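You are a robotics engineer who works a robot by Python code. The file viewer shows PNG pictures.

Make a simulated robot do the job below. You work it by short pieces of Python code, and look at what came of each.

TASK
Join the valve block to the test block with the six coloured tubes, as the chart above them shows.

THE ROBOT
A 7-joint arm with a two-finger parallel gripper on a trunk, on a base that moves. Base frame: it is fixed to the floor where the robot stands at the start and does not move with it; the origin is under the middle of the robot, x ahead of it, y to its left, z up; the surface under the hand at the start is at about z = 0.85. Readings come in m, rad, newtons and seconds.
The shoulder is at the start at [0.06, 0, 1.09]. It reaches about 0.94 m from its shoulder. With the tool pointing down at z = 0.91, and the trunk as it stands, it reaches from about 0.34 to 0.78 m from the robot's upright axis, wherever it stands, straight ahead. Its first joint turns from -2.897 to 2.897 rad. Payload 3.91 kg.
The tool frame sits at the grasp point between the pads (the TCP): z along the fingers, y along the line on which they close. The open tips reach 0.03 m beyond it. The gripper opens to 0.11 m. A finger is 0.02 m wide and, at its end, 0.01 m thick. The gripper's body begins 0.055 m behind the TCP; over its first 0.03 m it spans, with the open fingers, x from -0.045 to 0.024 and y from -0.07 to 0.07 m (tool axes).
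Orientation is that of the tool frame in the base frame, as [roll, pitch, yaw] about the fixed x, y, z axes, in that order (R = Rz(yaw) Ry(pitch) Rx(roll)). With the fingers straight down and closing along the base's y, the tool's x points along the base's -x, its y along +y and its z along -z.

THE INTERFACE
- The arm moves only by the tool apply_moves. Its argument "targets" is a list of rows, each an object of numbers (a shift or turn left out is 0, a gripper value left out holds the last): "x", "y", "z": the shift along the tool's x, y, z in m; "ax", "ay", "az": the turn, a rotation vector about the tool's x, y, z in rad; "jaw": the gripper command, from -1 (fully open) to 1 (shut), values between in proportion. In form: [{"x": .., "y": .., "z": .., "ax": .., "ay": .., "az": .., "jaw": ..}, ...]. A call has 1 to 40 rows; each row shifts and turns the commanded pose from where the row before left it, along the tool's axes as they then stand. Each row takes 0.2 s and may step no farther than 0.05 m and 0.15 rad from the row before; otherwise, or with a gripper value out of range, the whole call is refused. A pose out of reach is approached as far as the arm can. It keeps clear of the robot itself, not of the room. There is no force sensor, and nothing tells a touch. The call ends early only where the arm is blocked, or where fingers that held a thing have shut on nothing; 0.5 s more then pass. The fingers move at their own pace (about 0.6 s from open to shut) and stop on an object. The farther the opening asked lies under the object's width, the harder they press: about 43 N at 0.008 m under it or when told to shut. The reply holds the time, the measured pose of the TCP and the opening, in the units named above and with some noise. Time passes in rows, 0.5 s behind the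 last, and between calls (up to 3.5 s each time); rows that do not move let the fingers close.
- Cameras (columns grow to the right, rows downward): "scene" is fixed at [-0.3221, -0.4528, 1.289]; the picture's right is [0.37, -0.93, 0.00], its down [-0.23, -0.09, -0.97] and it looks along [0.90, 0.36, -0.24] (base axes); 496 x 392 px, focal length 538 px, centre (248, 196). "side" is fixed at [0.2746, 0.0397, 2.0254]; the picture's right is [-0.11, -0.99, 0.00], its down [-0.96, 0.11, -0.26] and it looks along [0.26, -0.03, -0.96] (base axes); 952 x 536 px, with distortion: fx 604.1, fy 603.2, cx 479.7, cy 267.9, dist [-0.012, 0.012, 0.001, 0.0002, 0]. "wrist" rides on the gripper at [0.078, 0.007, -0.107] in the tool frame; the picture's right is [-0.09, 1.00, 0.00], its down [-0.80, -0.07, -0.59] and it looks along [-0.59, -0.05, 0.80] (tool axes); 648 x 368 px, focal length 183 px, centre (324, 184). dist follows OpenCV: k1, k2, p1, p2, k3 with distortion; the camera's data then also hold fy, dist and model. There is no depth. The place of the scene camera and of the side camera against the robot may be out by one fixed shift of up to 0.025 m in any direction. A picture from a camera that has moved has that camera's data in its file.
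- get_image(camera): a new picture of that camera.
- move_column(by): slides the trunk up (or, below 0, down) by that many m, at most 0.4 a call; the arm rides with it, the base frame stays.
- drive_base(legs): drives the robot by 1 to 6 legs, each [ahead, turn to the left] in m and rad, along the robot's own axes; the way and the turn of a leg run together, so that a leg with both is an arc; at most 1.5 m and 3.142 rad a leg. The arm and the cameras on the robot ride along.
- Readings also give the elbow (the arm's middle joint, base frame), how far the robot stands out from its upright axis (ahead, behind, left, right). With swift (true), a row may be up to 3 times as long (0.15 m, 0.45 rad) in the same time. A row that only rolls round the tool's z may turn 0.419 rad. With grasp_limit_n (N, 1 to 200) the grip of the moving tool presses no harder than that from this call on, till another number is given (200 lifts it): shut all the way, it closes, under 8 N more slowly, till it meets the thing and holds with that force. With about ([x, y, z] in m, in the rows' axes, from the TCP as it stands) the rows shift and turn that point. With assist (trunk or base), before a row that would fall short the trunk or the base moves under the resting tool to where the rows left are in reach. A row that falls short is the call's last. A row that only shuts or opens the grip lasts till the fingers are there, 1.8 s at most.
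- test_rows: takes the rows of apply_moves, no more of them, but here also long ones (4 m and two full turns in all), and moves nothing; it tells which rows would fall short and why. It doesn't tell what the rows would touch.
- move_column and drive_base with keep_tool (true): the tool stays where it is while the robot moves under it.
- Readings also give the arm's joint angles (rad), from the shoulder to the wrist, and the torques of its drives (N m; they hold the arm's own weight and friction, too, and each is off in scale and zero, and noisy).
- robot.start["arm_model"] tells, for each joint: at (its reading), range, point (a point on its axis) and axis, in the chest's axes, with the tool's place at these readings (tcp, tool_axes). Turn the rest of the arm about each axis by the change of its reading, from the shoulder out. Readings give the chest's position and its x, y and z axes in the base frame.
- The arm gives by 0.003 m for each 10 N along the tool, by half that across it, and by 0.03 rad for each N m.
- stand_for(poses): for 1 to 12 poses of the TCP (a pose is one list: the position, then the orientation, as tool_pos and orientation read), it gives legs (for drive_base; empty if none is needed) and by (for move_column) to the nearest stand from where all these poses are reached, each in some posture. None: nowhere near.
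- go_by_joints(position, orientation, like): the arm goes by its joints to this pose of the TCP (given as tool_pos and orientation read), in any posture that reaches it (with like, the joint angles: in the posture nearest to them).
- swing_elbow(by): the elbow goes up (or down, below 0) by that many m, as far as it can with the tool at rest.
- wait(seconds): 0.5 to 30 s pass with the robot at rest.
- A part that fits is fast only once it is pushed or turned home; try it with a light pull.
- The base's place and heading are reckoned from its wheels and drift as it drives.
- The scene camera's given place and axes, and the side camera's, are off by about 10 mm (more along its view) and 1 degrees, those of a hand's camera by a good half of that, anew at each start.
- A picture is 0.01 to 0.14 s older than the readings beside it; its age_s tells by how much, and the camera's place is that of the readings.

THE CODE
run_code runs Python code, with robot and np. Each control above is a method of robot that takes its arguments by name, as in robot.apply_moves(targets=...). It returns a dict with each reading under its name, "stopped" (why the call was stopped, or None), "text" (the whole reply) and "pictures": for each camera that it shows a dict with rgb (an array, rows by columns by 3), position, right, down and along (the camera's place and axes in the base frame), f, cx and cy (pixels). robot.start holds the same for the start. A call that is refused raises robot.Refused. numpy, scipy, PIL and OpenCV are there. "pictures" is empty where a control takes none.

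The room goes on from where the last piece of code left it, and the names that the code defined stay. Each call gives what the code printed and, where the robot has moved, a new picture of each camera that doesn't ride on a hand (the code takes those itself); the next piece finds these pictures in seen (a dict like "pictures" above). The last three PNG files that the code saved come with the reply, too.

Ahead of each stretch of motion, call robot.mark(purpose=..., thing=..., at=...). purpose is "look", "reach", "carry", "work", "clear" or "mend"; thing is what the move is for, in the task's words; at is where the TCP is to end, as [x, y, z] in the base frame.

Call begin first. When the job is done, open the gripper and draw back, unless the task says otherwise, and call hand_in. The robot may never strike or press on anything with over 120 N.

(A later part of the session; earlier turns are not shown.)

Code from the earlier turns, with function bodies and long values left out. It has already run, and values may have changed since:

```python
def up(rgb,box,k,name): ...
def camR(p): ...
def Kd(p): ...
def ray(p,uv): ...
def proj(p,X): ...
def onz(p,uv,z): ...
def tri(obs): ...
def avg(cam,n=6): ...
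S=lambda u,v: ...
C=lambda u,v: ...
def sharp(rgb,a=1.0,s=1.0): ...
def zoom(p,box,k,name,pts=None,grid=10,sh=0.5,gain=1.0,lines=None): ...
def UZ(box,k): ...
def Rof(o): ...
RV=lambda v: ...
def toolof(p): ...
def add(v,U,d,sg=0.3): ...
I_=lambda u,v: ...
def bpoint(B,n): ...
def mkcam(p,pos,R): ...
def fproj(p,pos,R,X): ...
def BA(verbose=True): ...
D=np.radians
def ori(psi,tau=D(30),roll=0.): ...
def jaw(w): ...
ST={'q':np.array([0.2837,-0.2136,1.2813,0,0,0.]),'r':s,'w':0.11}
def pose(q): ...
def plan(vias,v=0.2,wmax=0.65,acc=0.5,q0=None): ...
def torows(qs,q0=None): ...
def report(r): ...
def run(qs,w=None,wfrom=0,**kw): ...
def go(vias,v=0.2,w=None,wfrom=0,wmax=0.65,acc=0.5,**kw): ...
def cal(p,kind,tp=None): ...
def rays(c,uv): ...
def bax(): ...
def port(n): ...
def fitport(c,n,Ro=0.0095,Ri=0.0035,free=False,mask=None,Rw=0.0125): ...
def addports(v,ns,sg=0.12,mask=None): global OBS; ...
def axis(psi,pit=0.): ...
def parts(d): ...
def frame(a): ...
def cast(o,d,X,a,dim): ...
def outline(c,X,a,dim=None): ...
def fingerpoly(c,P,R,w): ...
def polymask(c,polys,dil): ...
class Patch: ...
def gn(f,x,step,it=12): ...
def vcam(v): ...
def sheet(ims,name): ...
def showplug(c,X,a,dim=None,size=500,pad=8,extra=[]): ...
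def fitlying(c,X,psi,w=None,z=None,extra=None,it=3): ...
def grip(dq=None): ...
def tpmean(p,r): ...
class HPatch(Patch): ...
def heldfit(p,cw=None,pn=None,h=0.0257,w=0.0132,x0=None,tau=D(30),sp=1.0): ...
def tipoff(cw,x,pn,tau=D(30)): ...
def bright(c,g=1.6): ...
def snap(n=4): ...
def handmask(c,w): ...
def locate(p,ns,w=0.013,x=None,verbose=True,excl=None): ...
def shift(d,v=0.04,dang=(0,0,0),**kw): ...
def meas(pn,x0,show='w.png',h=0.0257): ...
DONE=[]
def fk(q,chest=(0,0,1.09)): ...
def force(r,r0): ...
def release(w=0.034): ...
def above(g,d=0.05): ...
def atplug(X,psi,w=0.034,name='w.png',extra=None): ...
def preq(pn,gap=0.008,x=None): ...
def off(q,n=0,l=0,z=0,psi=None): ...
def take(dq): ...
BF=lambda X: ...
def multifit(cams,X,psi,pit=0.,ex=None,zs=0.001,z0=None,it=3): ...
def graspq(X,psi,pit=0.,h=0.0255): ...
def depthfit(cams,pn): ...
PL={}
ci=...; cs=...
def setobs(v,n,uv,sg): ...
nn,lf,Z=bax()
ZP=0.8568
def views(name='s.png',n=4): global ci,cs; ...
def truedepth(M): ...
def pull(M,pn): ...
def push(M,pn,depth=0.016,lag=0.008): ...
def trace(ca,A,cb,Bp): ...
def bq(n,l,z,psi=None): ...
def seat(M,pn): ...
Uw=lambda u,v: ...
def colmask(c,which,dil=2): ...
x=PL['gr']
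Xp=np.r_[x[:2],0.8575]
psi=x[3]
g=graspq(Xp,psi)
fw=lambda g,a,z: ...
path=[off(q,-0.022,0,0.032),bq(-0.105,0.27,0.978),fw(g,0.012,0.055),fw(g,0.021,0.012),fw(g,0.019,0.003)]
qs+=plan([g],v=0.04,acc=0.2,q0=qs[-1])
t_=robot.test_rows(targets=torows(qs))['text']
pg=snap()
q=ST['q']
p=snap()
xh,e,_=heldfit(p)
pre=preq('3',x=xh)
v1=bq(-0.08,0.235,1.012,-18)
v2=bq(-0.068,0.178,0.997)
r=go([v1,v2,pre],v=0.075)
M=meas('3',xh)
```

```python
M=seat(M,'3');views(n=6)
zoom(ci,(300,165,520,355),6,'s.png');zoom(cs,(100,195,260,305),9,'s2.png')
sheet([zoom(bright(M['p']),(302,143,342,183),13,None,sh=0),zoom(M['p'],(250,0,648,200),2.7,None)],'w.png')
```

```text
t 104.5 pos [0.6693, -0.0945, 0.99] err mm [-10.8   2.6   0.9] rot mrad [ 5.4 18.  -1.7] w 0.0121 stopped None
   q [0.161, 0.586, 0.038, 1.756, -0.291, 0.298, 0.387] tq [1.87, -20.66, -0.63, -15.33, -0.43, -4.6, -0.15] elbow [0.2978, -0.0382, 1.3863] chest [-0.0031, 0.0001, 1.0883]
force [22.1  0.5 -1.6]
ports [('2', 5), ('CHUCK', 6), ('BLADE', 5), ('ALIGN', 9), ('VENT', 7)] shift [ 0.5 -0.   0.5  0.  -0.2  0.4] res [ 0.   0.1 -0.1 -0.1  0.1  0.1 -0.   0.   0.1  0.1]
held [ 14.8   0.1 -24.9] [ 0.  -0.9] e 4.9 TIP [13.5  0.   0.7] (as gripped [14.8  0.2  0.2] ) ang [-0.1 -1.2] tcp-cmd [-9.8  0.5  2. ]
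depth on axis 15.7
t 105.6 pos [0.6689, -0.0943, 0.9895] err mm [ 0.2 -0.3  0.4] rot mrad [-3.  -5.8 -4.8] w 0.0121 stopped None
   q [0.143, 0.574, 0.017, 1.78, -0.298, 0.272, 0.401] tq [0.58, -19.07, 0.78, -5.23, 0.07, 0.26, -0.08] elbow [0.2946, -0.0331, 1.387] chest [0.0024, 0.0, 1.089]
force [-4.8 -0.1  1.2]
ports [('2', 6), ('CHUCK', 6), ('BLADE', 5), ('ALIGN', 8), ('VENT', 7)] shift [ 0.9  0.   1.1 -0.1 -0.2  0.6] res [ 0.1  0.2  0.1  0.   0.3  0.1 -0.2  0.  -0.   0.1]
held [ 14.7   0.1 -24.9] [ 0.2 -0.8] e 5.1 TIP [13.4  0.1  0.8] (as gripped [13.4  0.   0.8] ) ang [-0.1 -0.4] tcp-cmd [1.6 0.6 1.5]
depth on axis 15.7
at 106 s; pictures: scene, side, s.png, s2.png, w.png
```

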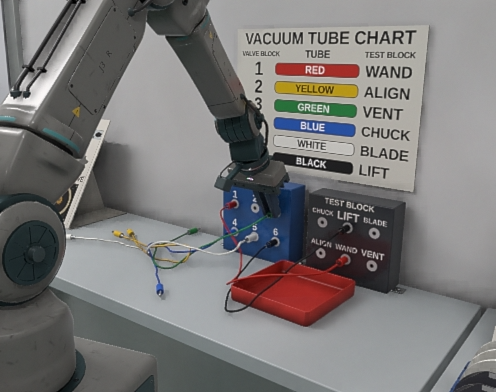

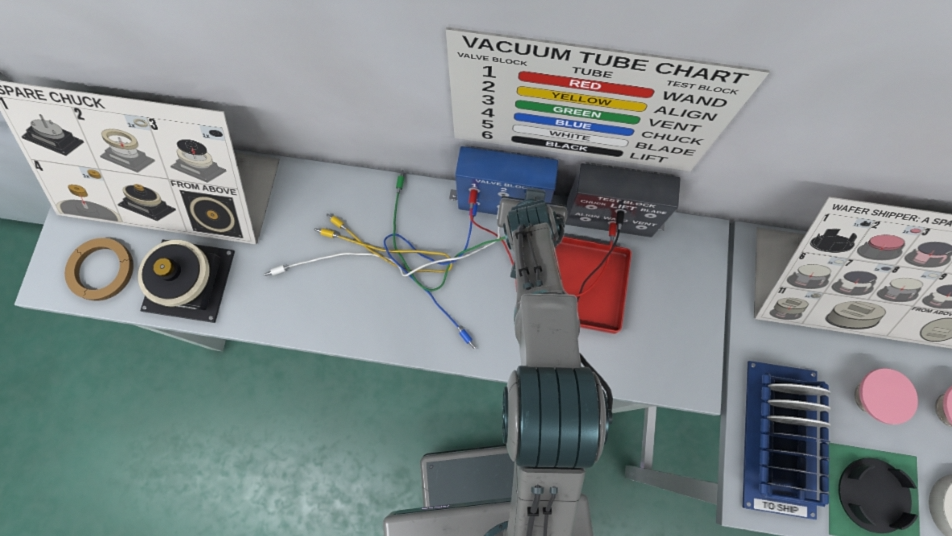

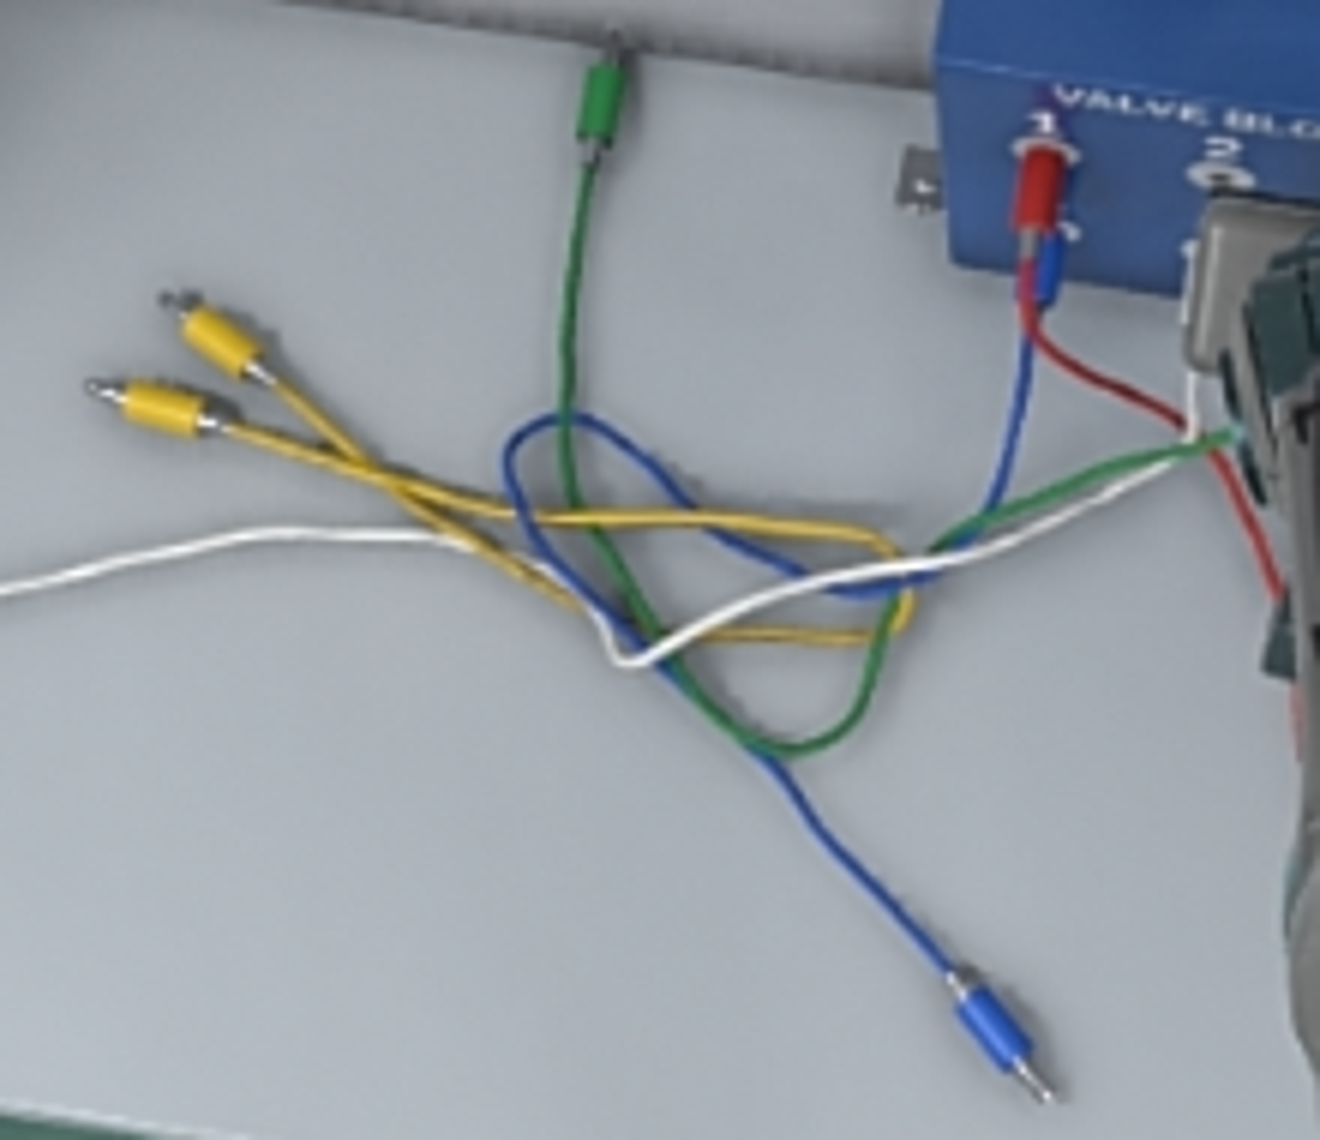

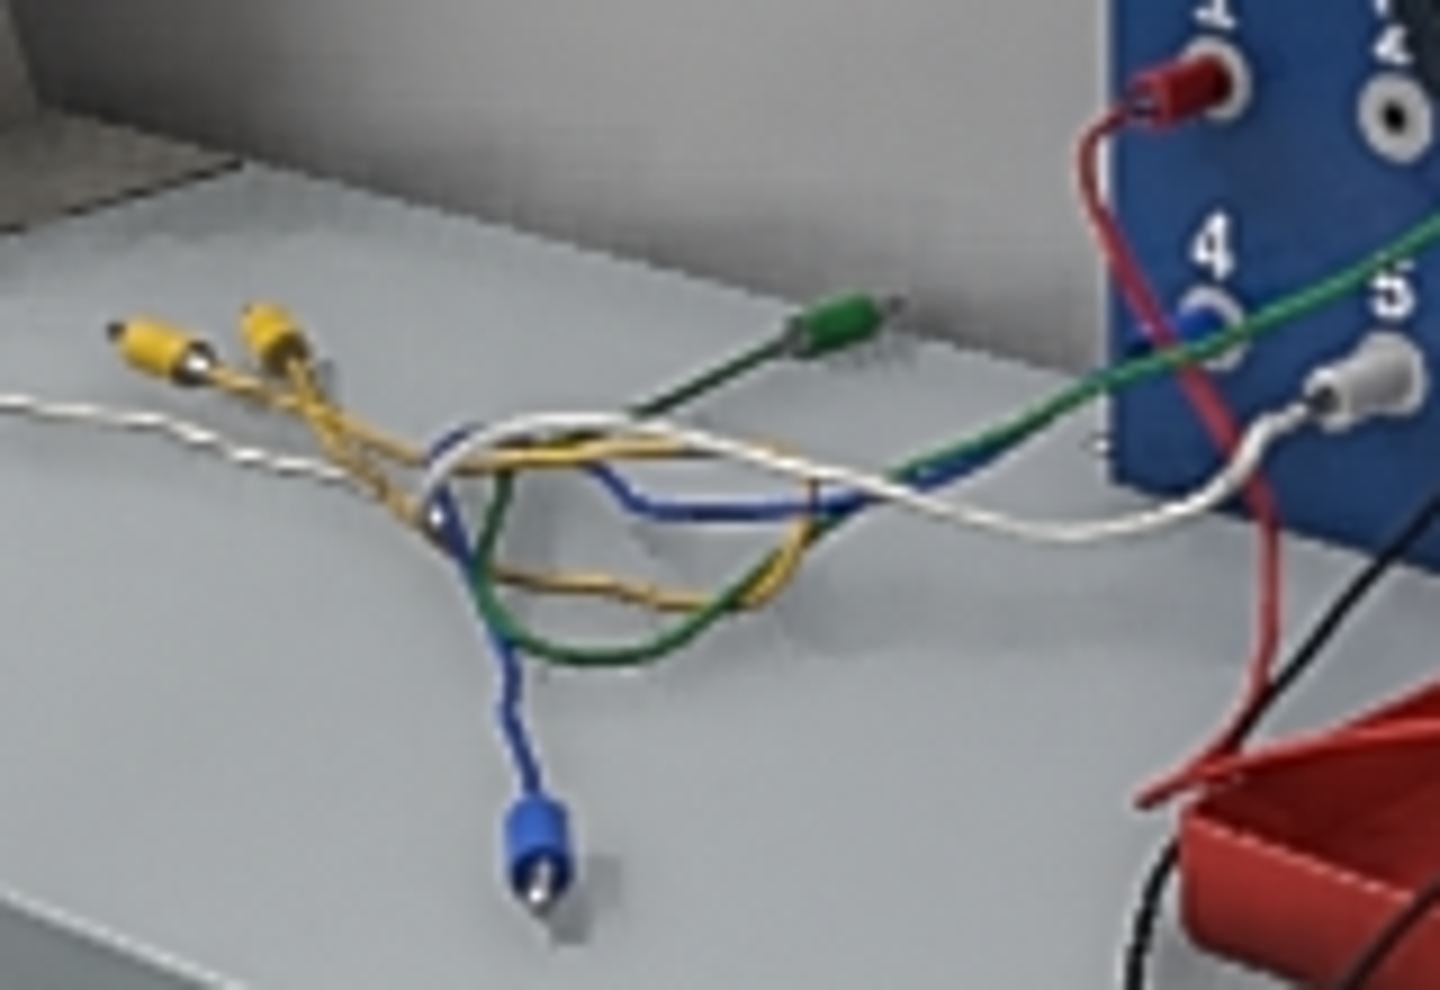

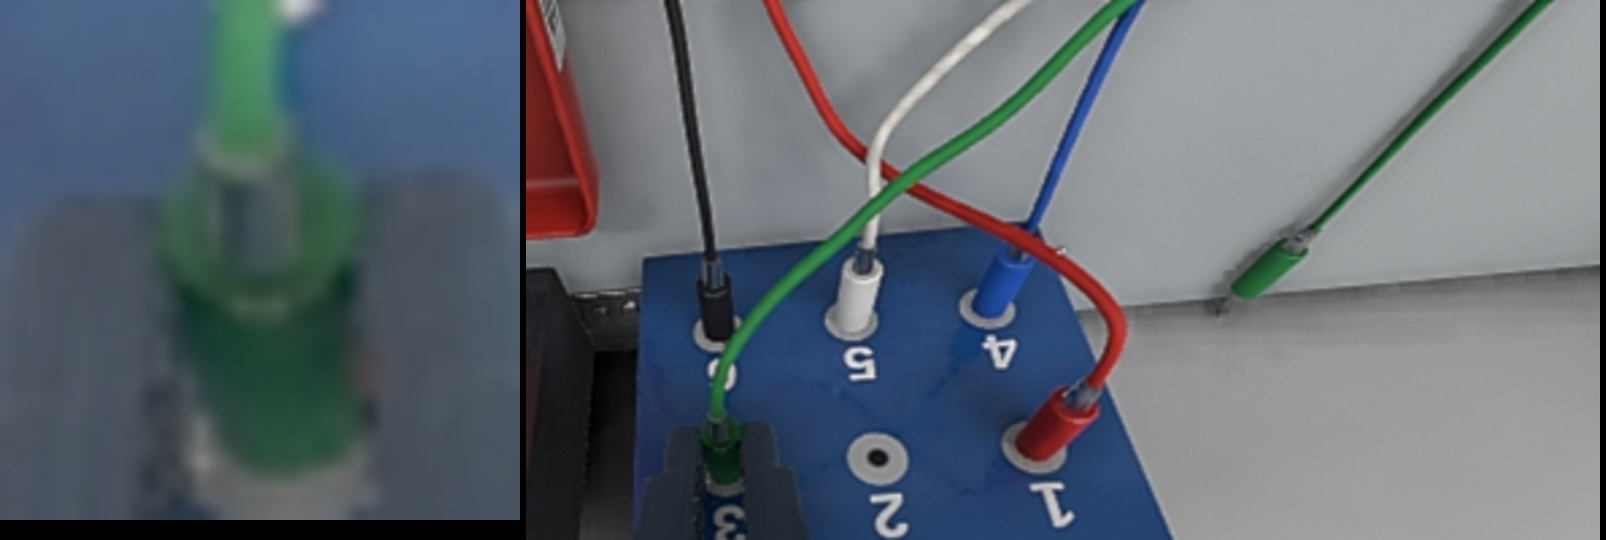

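```python
cw=M['cw'];Ua=UZ((300,165),6);Ub=UZ((100,195),9)
X,e=tri([(ci,Ua(602,101)),(cs,Ub(840,323)),(cw,Uw(1270,270))]);print(X,e,BF(X))
x,e=multifit([cw,ci,cs],X,D(-22),D(5),zs=0.005);print(x[:3],np.degrees(x[3:]),e,BF(x[:3]));xg=x
sheet([showplug(k,x[:3],axis(x[3],x[4])) for k in(cw,ci,cs)],'s.png')
print('wall',BF(onz(ci,Ua(500,35),0.85)),BF(onz(cs,Ub(600,255),0.85)))
```

```text
[0.8076 0.1517 0.8575] [0.0003616120972276879, 0.0012660718644628768, 0.0013278556977578454] [0.0392 0.438  0.8575]
[0.8059 0.1511 0.8567] [-17.1417   2.0706] 9.900882776954075 [0.0377 0.4371 0.8567]
wall [0.0618 0.4799 0.85  ] [0.0604 0.5505 0.85  ]
at 106 s; pictures: s.png
```

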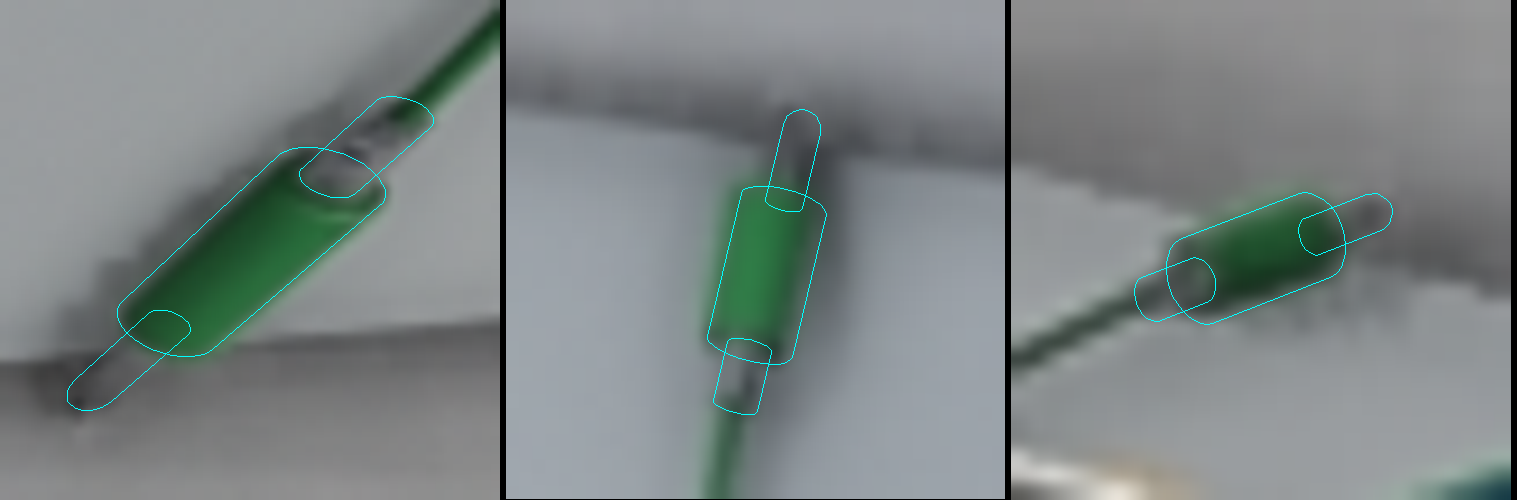

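```python
Xp=np.r_[xg[:2],ZP];psi=xg[3];g=graspq(Xp,psi);q=ST['q']
path=[off(q,-0.022,0,0.034),bq(-0.06,0.29,1.022),bq(-0.03,0.41,0.975),above(g,0.04),g]
qs=plan(path,v=0.15);t_=robot.test_rows(targets=torows(qs))['text'];print(len(qs),t_)
if t_.startswith('every'):
    DONE.append('3');release(0.03)
    robot.mark(purpose='reach',thing='green tube',at=g[:3].tolist())
    r=run(qs);dq=atplug(Xp,psi,0.03);views()
```

```text
17 every row is in reach
t 106.1 pos [0.6662, -0.0932, 0.9903] err mm [-2.5  0.8  1.2] rot mrad [-3.  -5.8 -4.8] w 0.0301 stopped None
   q [0.141, 0.571, 0.016, 1.787, -0.298, 0.267, 0.401] tq [0.64, -19.02, 0.39, -6.92, 0.06, -0.45, -0.1] elbow [0.2953, -0.0306, 1.3903] chest [-0.0004, 0.0006, 1.0897]
t 109.9 pos [0.7926, 0.1549, 0.8831] err mm [ 0.1 -0.4  1.4] rot mrad [-2.6 -3.8 -1.2] w 0.0301 stopped None
   q [-0.344, 1.086, -0.117, 1.11, -0.382, 0.539, 0.902] tq [-0.12, -25.94, -0.94, -6.94, -0.2, -0.44, -0.01] elbow [0.3932, 0.115, 1.2327] chest [-0.0004, 0.0007, 1.0894]
plug [0.805  0.1511 0.8568] -14.5 deg e 6.7 corr(a,l,z) mm [-0.9  0.  -1.5] dpsi 3.0
at 110 s; pictures: scene, side, w.png, s.png, s2.png
```

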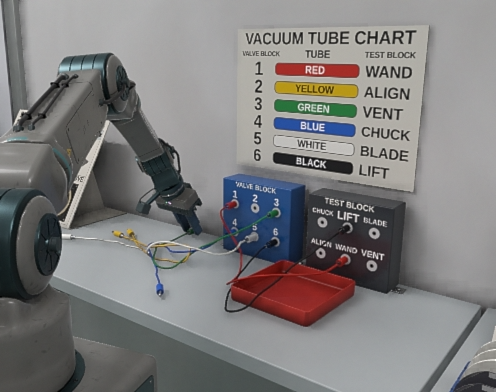

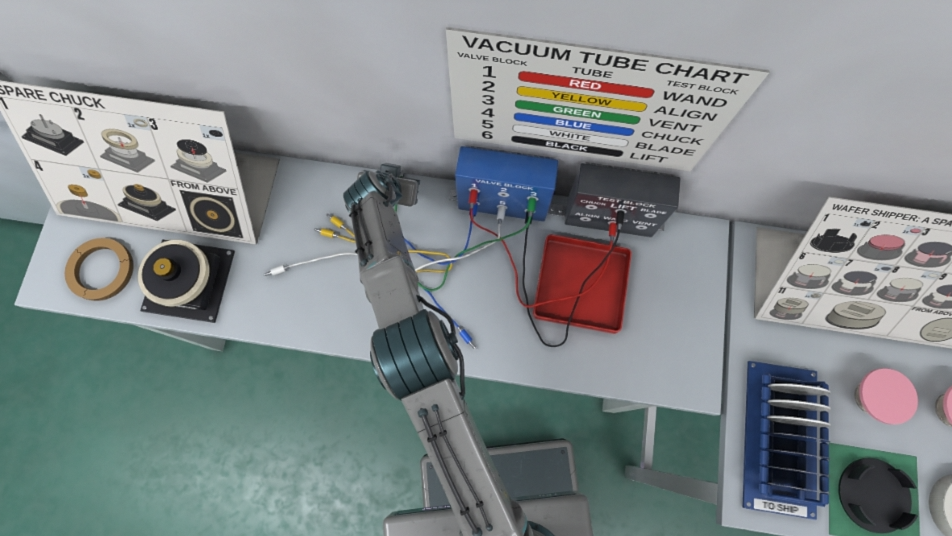

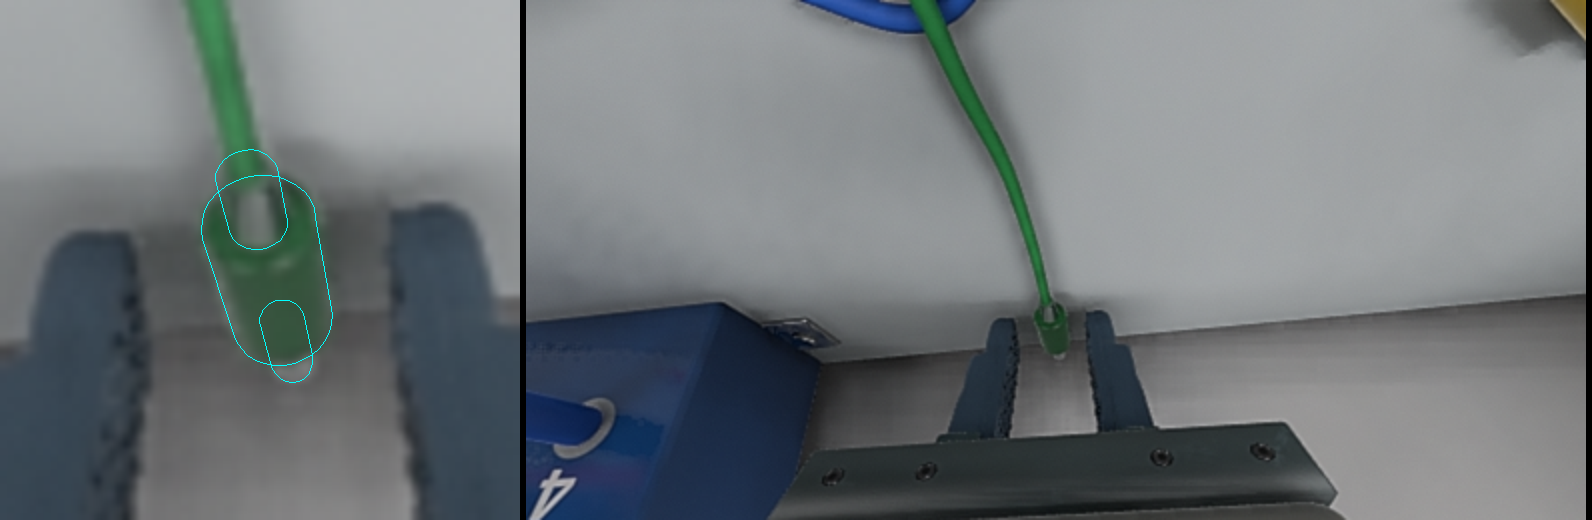

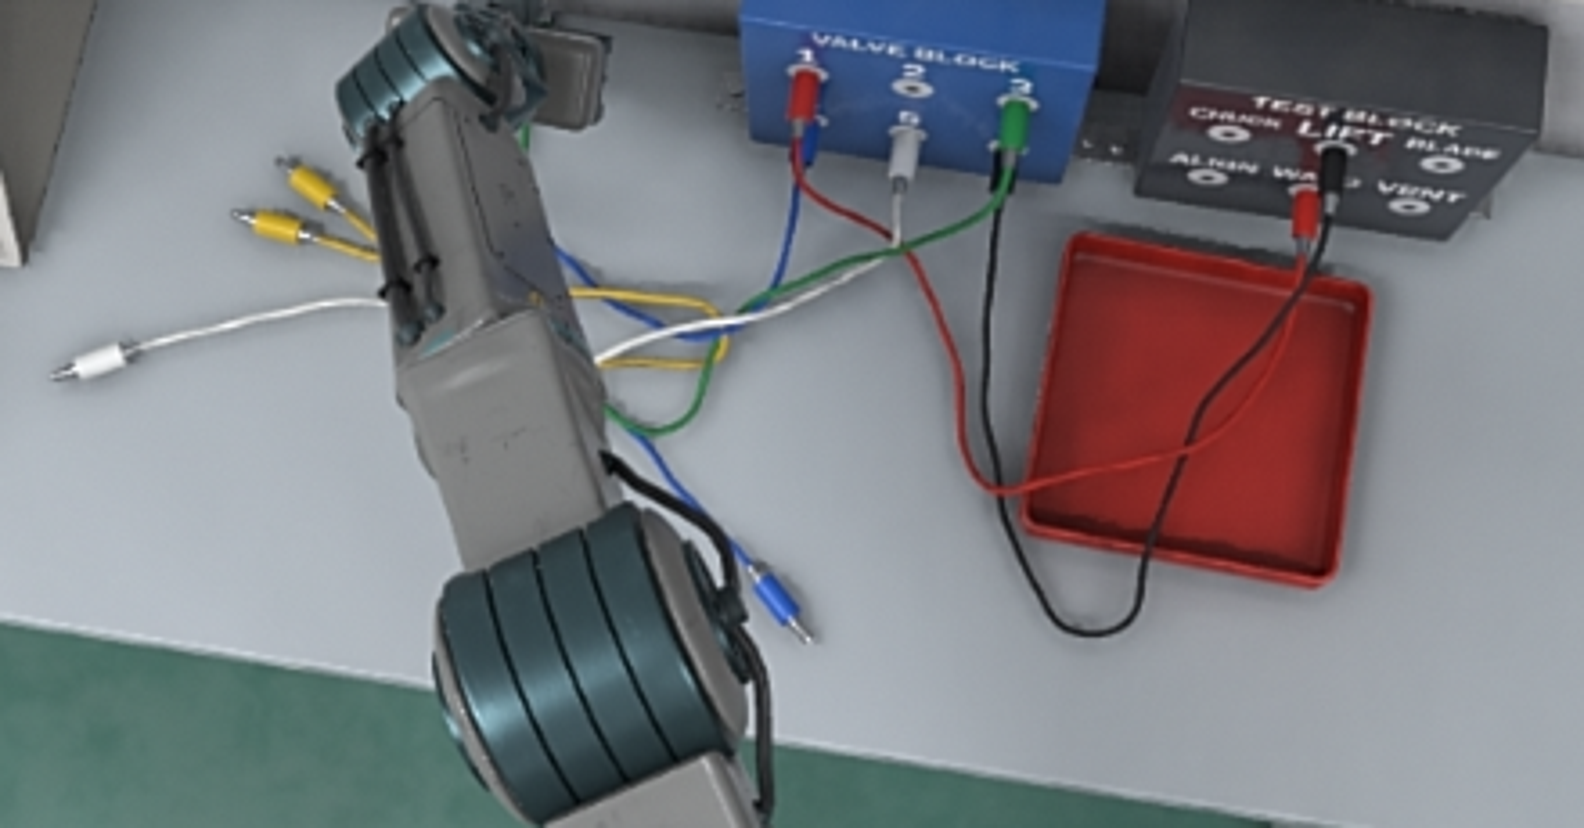

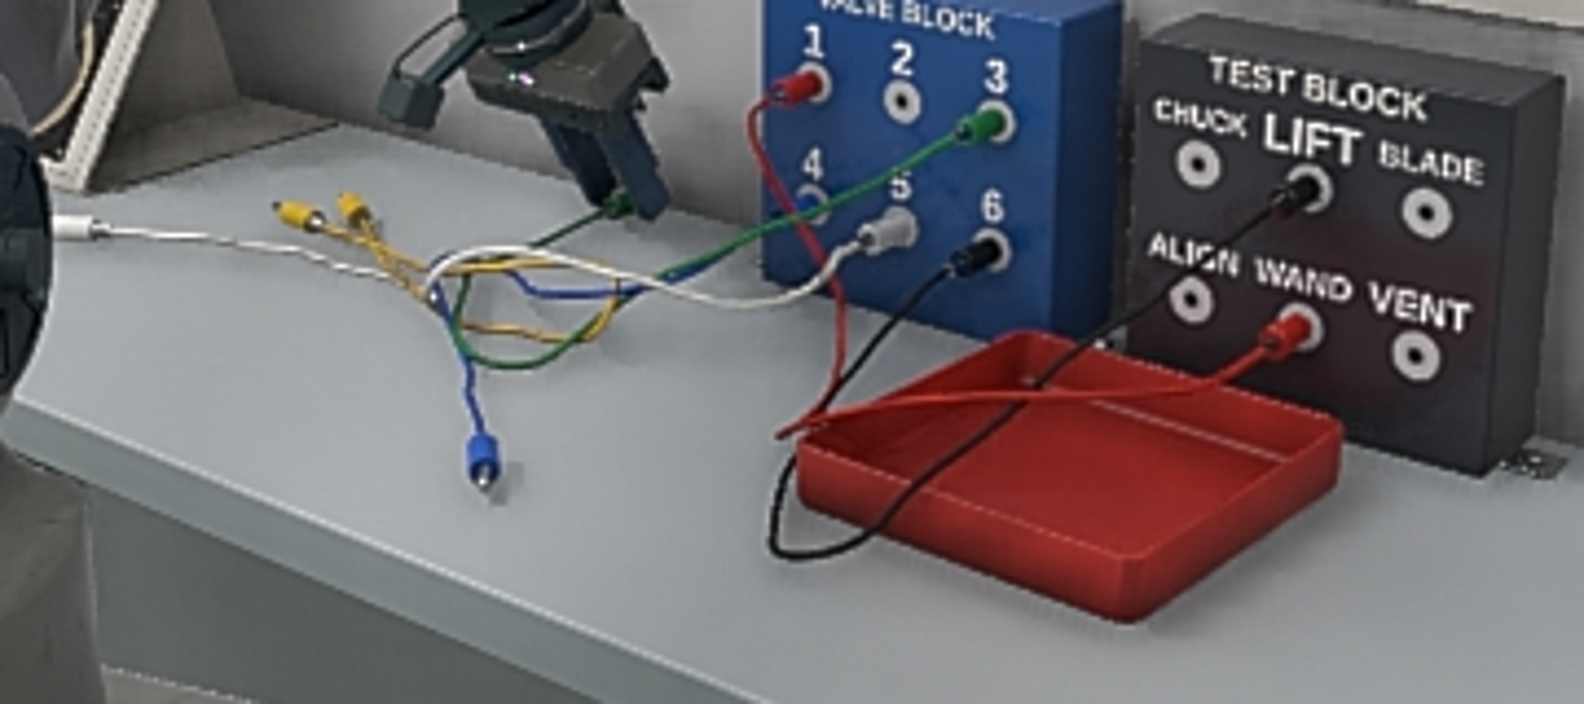

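```python
xh=take(np.r_[frame(axis(psi))@[-0.0015,0,-0.0012],D(2.5)])
pre=preq('VENT',x=xh);q=ST['q']
robot.mark(purpose='carry',thing='green tube',at=pre[:3].tolist())
r=go([off(q,-0.035,-0.005,0.055),bq(-0.07,0.38,1.0,-22),bq(-0.11,0.27,1.015,-32),bq(-0.135,0.15,1.01,-40)],v=0.09)
views();p=snap();zoom(p,(0,0,648,260),2.4,'w.png')
```

```text
t 110.8 pos [0.7903, 0.1568, 0.8803] err mm [-0.7  1.1 -0.2] rot mrad [-3.5 -4.7 -0.3] w 0.0119 stopped None
   q [-0.332, 1.075, -0.098, 1.136, -0.391, 0.51, 0.862] tq [0.33, -26.26, -0.6, -7.52, -0.09, -0.3, -0.09] elbow [0.3933, 0.1092, 1.2378] chest [-0.0004, 0.0007, 1.0894]
held [ 15.   -0.2 -24.9] [-0.   0.5] 6.568763683808294
t 116.2 pos [0.5644, -0.0805, 1.0094] err mm [-0.4  1.  -0.6] rot mrad [ 1.5 -5.7  2.3] w 0.012 stopped None
   q [-0.354, 0.398, -0.464, 2.077, -0.454, 0.307, 1.063] tq [0.49, -14.13, -1.21, -6.21, -0.05, -0.29, -0.05] elbow [0.2342, 0.046, 1.4265] chest [-0.0004, 0.0005, 1.0894]
at 117 s; pictures: scene, side, s.png, s2.png, w.png
```

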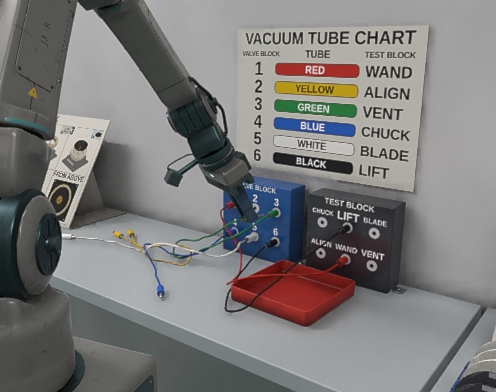

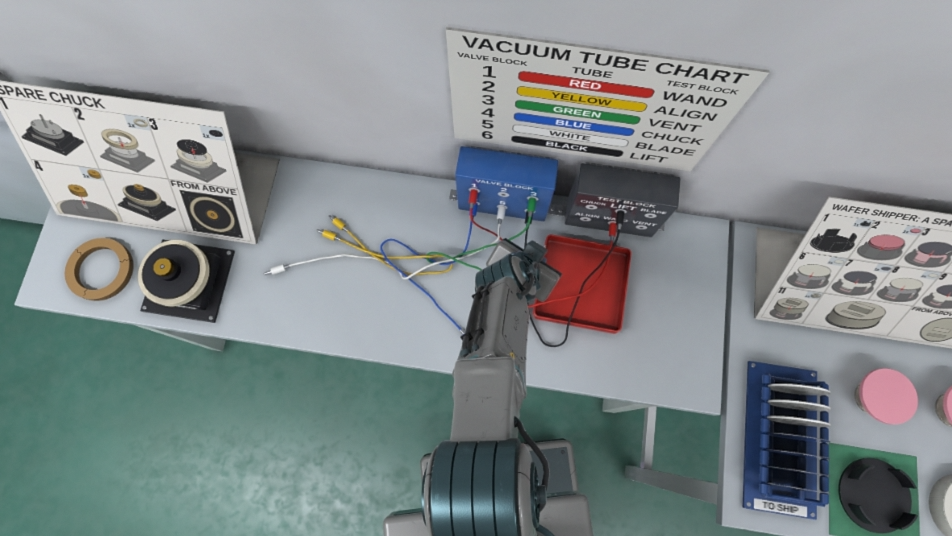

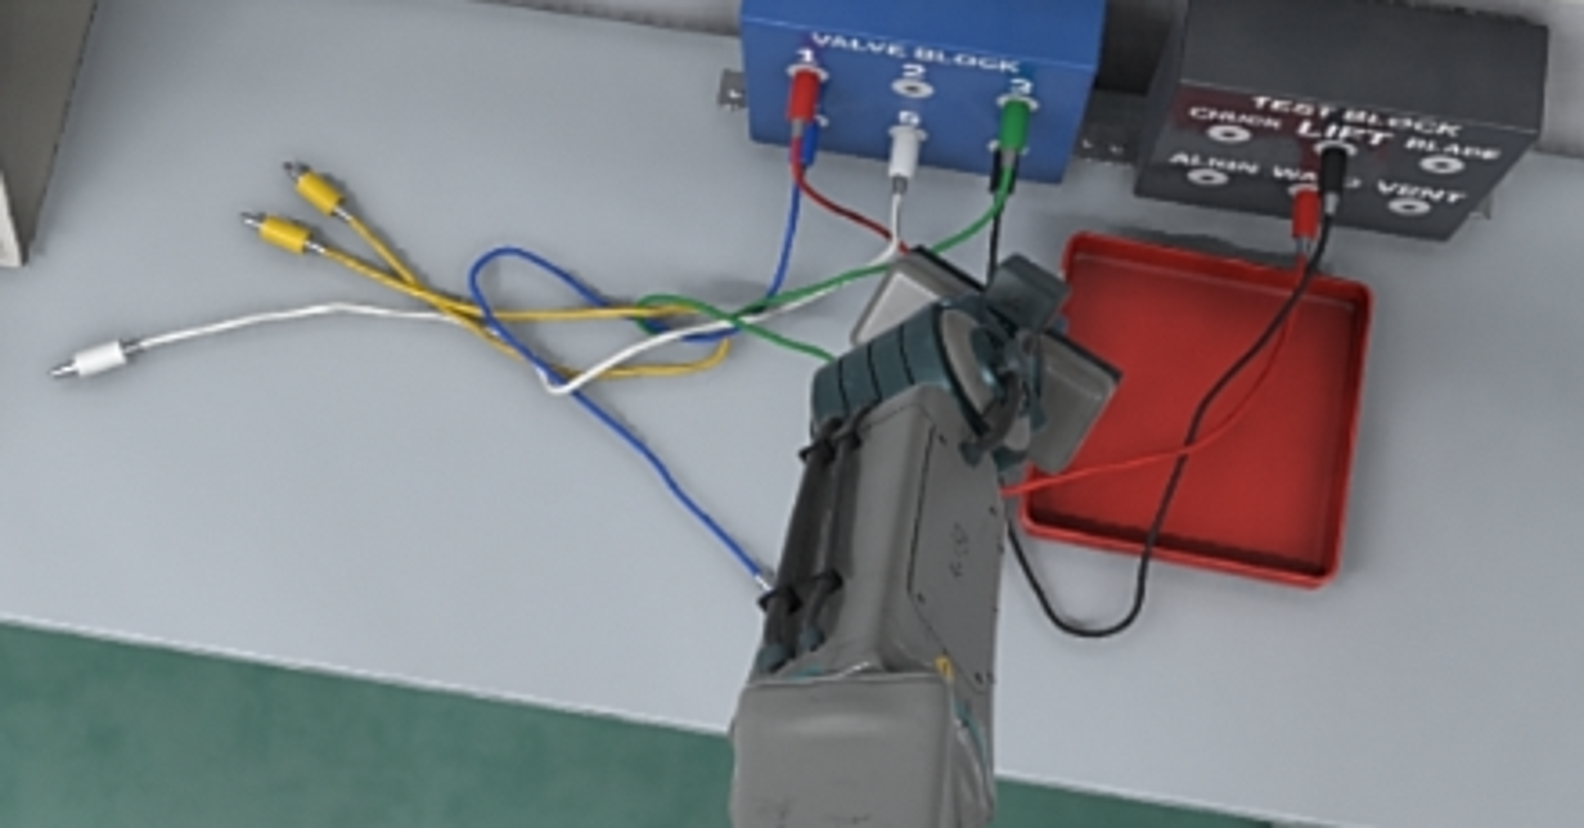

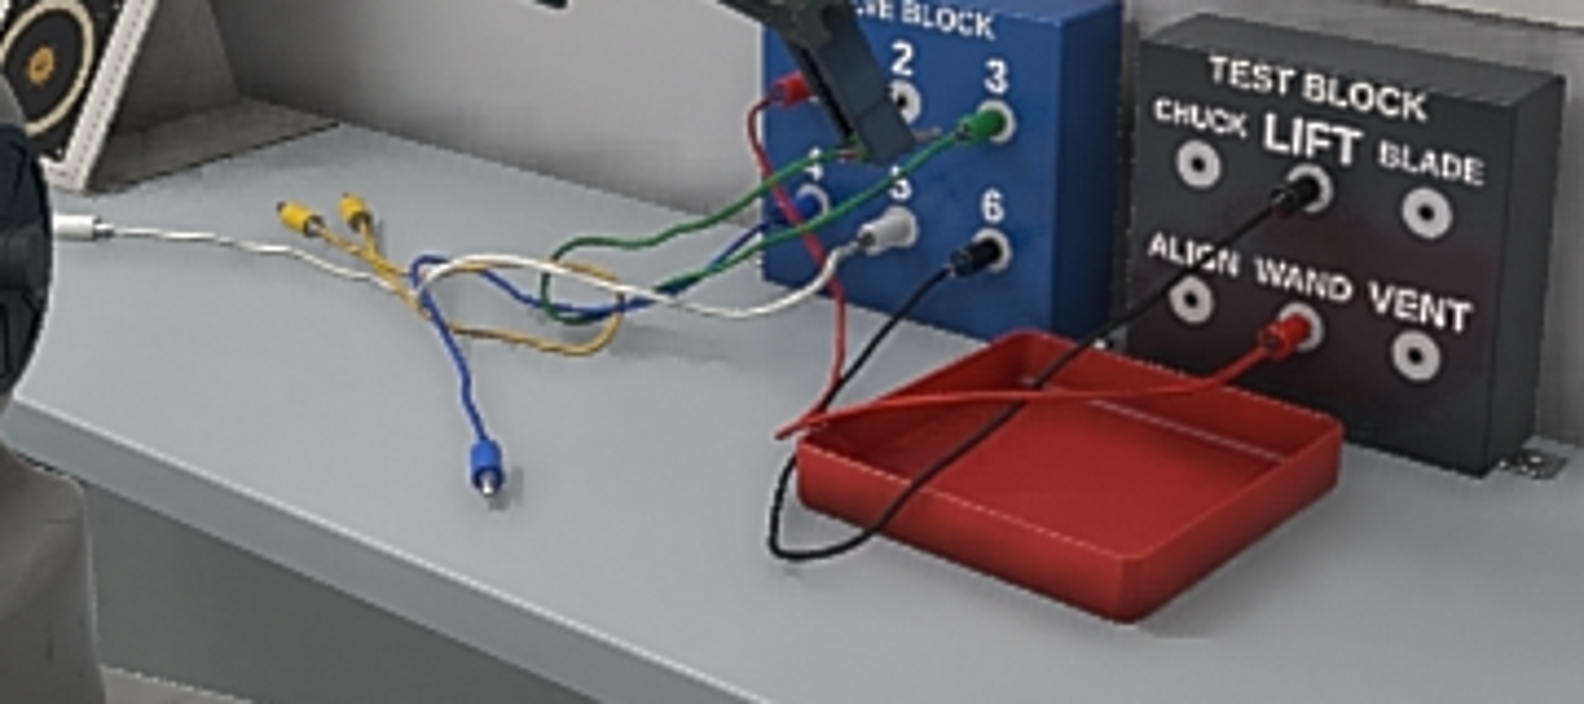

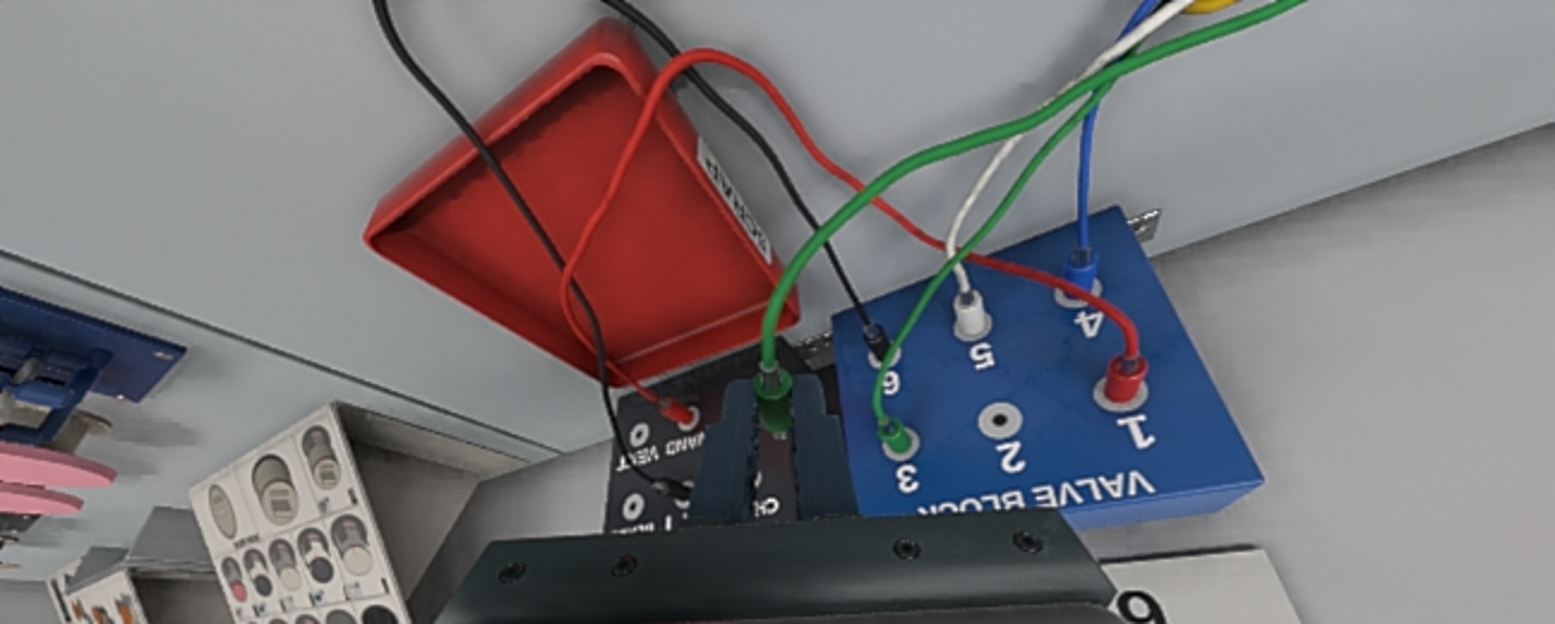

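```python
r0=r
r=go([bq(-0.14,0.05,0.995,-40),bq(-0.125,-0.04,0.975,-30)],v=0.06);print(force(r,r0))
views();p=snap();zoom(p,(0,0,648,260),2.4,'w.png');x_,e,_=heldfit(p);print(x_[:3]*1000,np.degrees(x_[3:]))
```

```text
t 120.7 pos [0.5244, -0.2667, 0.9752] err mm [-0.9  0.9  0.2] rot mrad [-5.4 -3.1 -3.8] w 0.0121 stopped None
   q [0.595, 0.449, 0.091, 2.075, -0.429, 0.101, 0.417] tq [0.12, -16.83, 0.27, -6.0, -0.02, -0.49, -0.06] elbow [0.2265, -0.1061, 1.4166] chest [-0.0004, 0.0007, 1.0894]
[-3.3  2.7  5.6]
[ 13.5627   0.4592 -24.7594] [-0.3818  2.7784]
at 121 s; pictures: scene, side, s.png, s2.png, w.png
```

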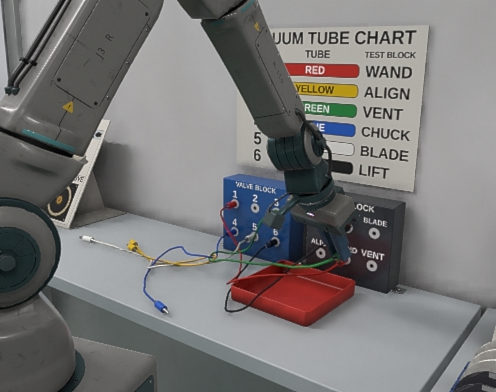

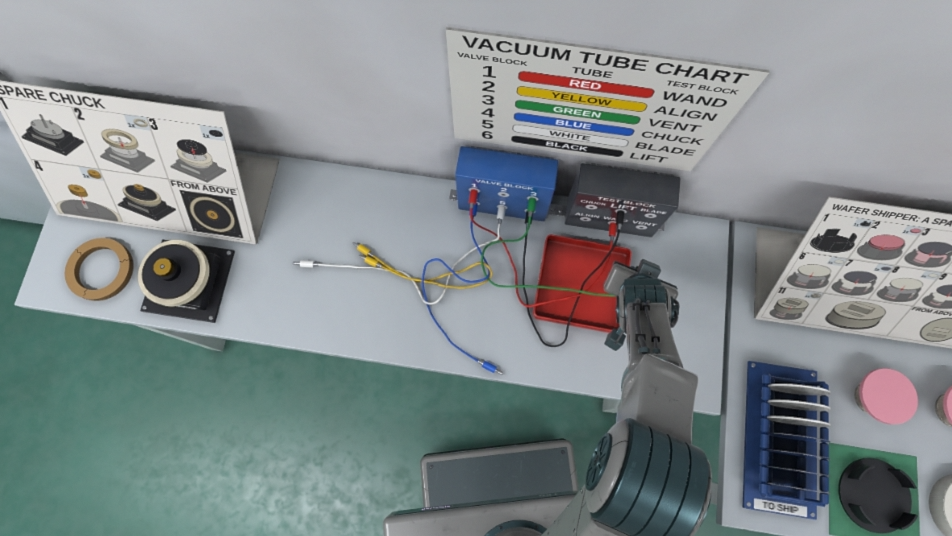

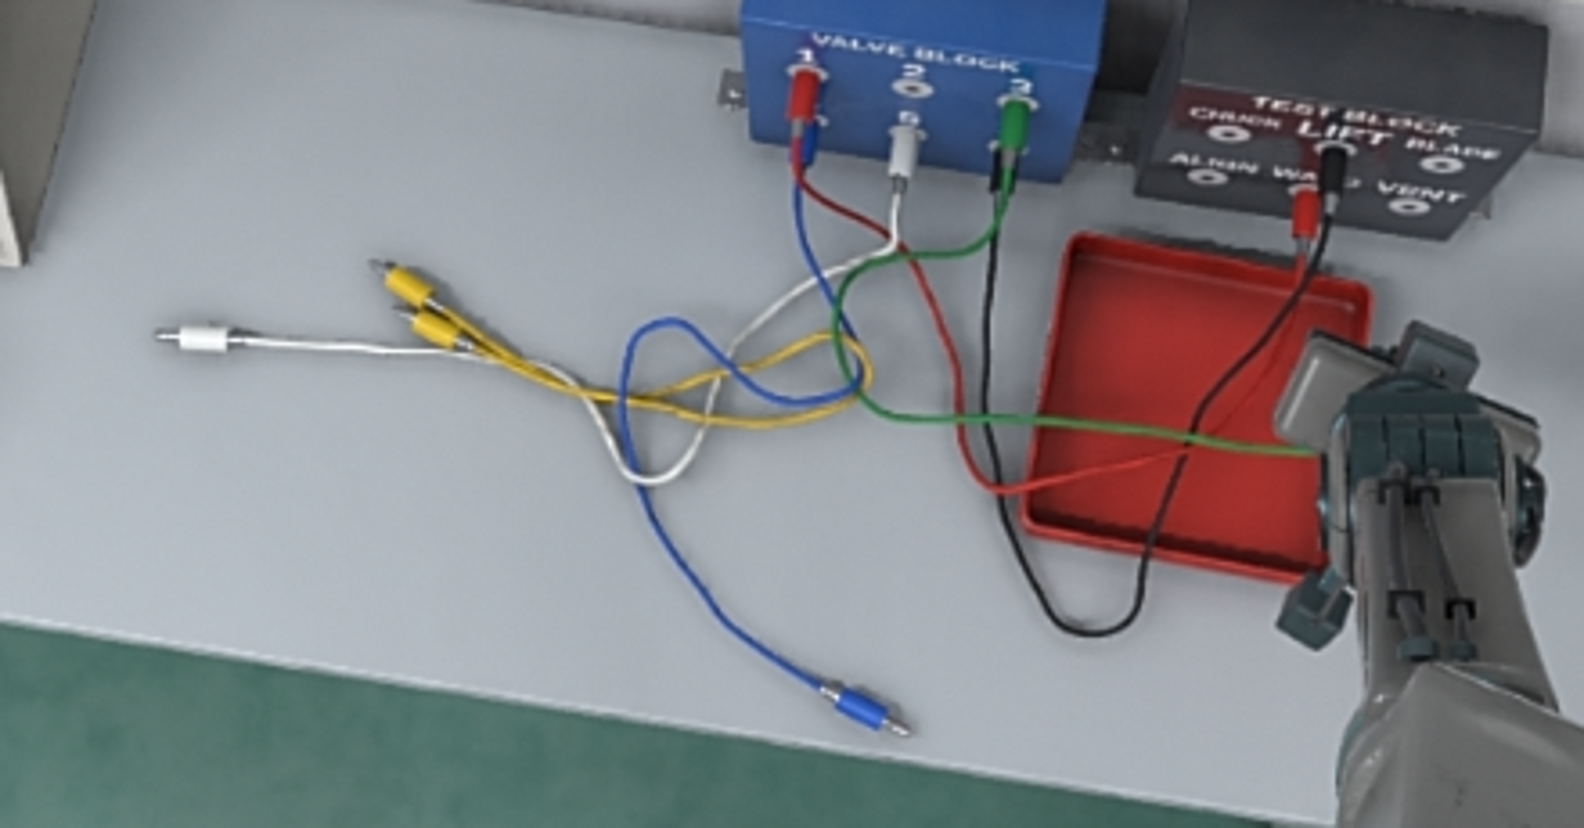

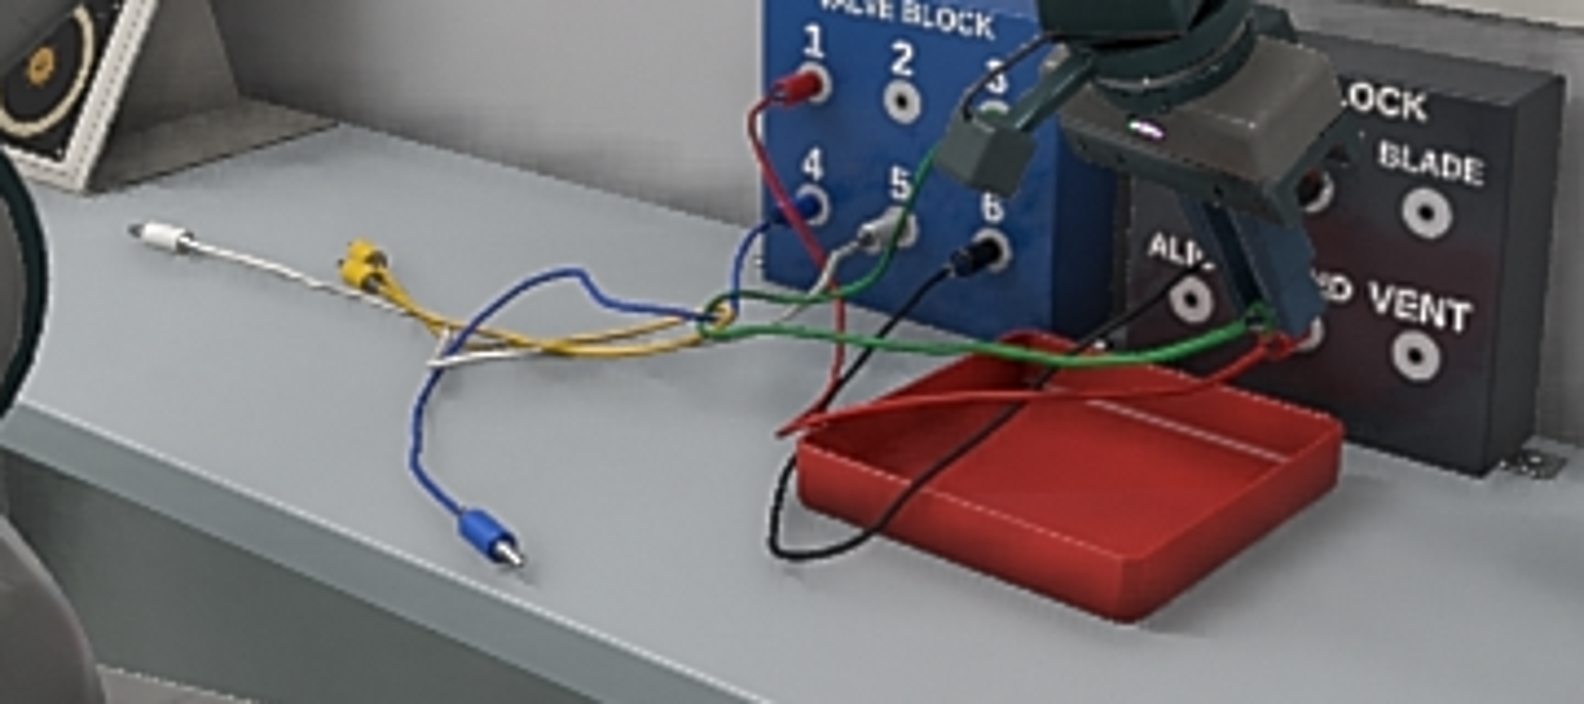

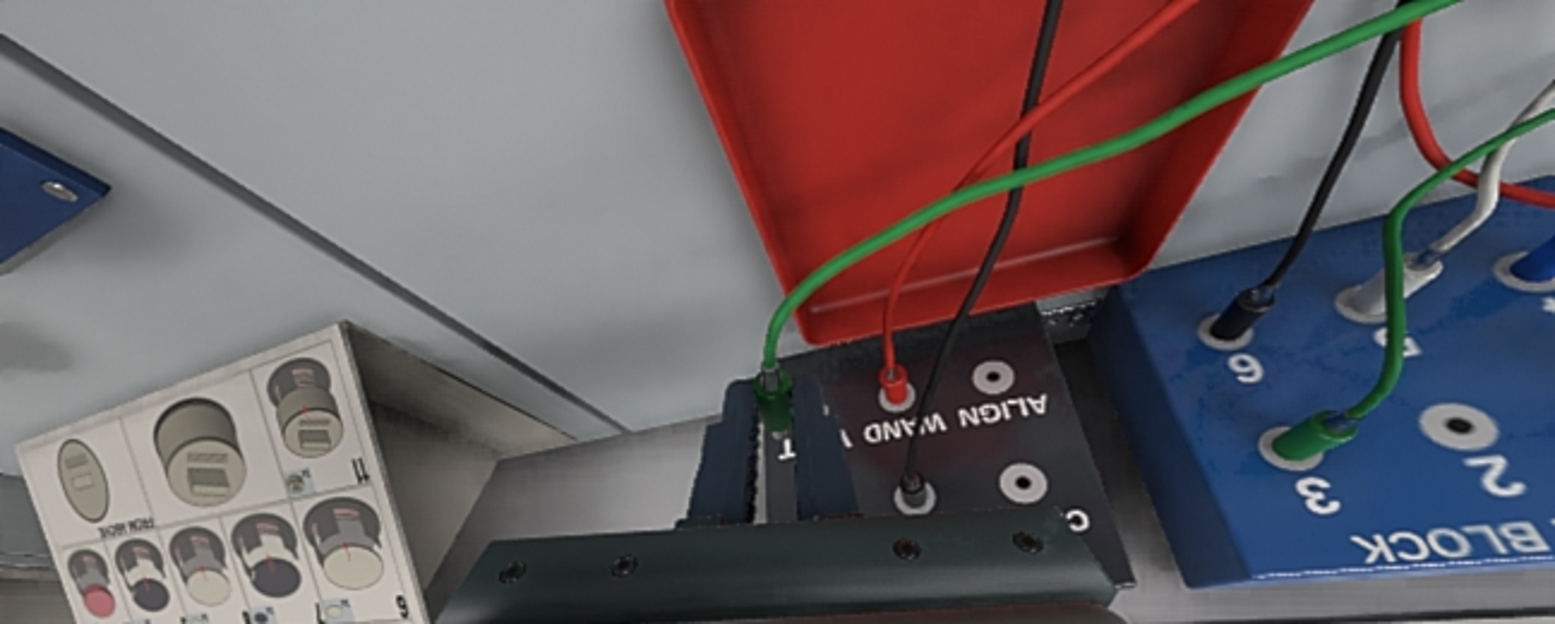

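```python
r=go([bq(-0.095,-0.055,0.94,-19),pre],v=0.06);rfree=r
M=meas('VENT',xh);views()
sheet([M['im'],zoom(M['p'],(150,0,648,240),2.15,None)],'w.png')
```

```text
t 123.3 pos [0.5927, -0.2994, 0.9244] err mm [ 0.   1.7 -0.3] rot mrad [ 1.   2.4 -1.8] w 0.0121 stopped None
   q [0.862, 0.728, 0.401, 1.806, -0.531, 0.173, 0.141] tq [0.24, -20.62, 2.69, -5.9, -0.02, -0.71, -0.02] elbow [0.2502, -0.2007, 1.3515] chest [-0.0003, 0.0006, 1.0894]
ports [] shift [0. 0. 0. 0. 0. 0.] res None
held [ 13.9   0.1 -24.7] [0.2 2.8] e 8.0 TIP [-9.8  2.1  1.4] (as gripped [-8.7  1.8 -0. ] ) ang [0.1 2.8] tcp-cmd [-0.6  1.8 -0.2]
at 123 s; pictures: scene, side, s.png, s2.png, w.png
```

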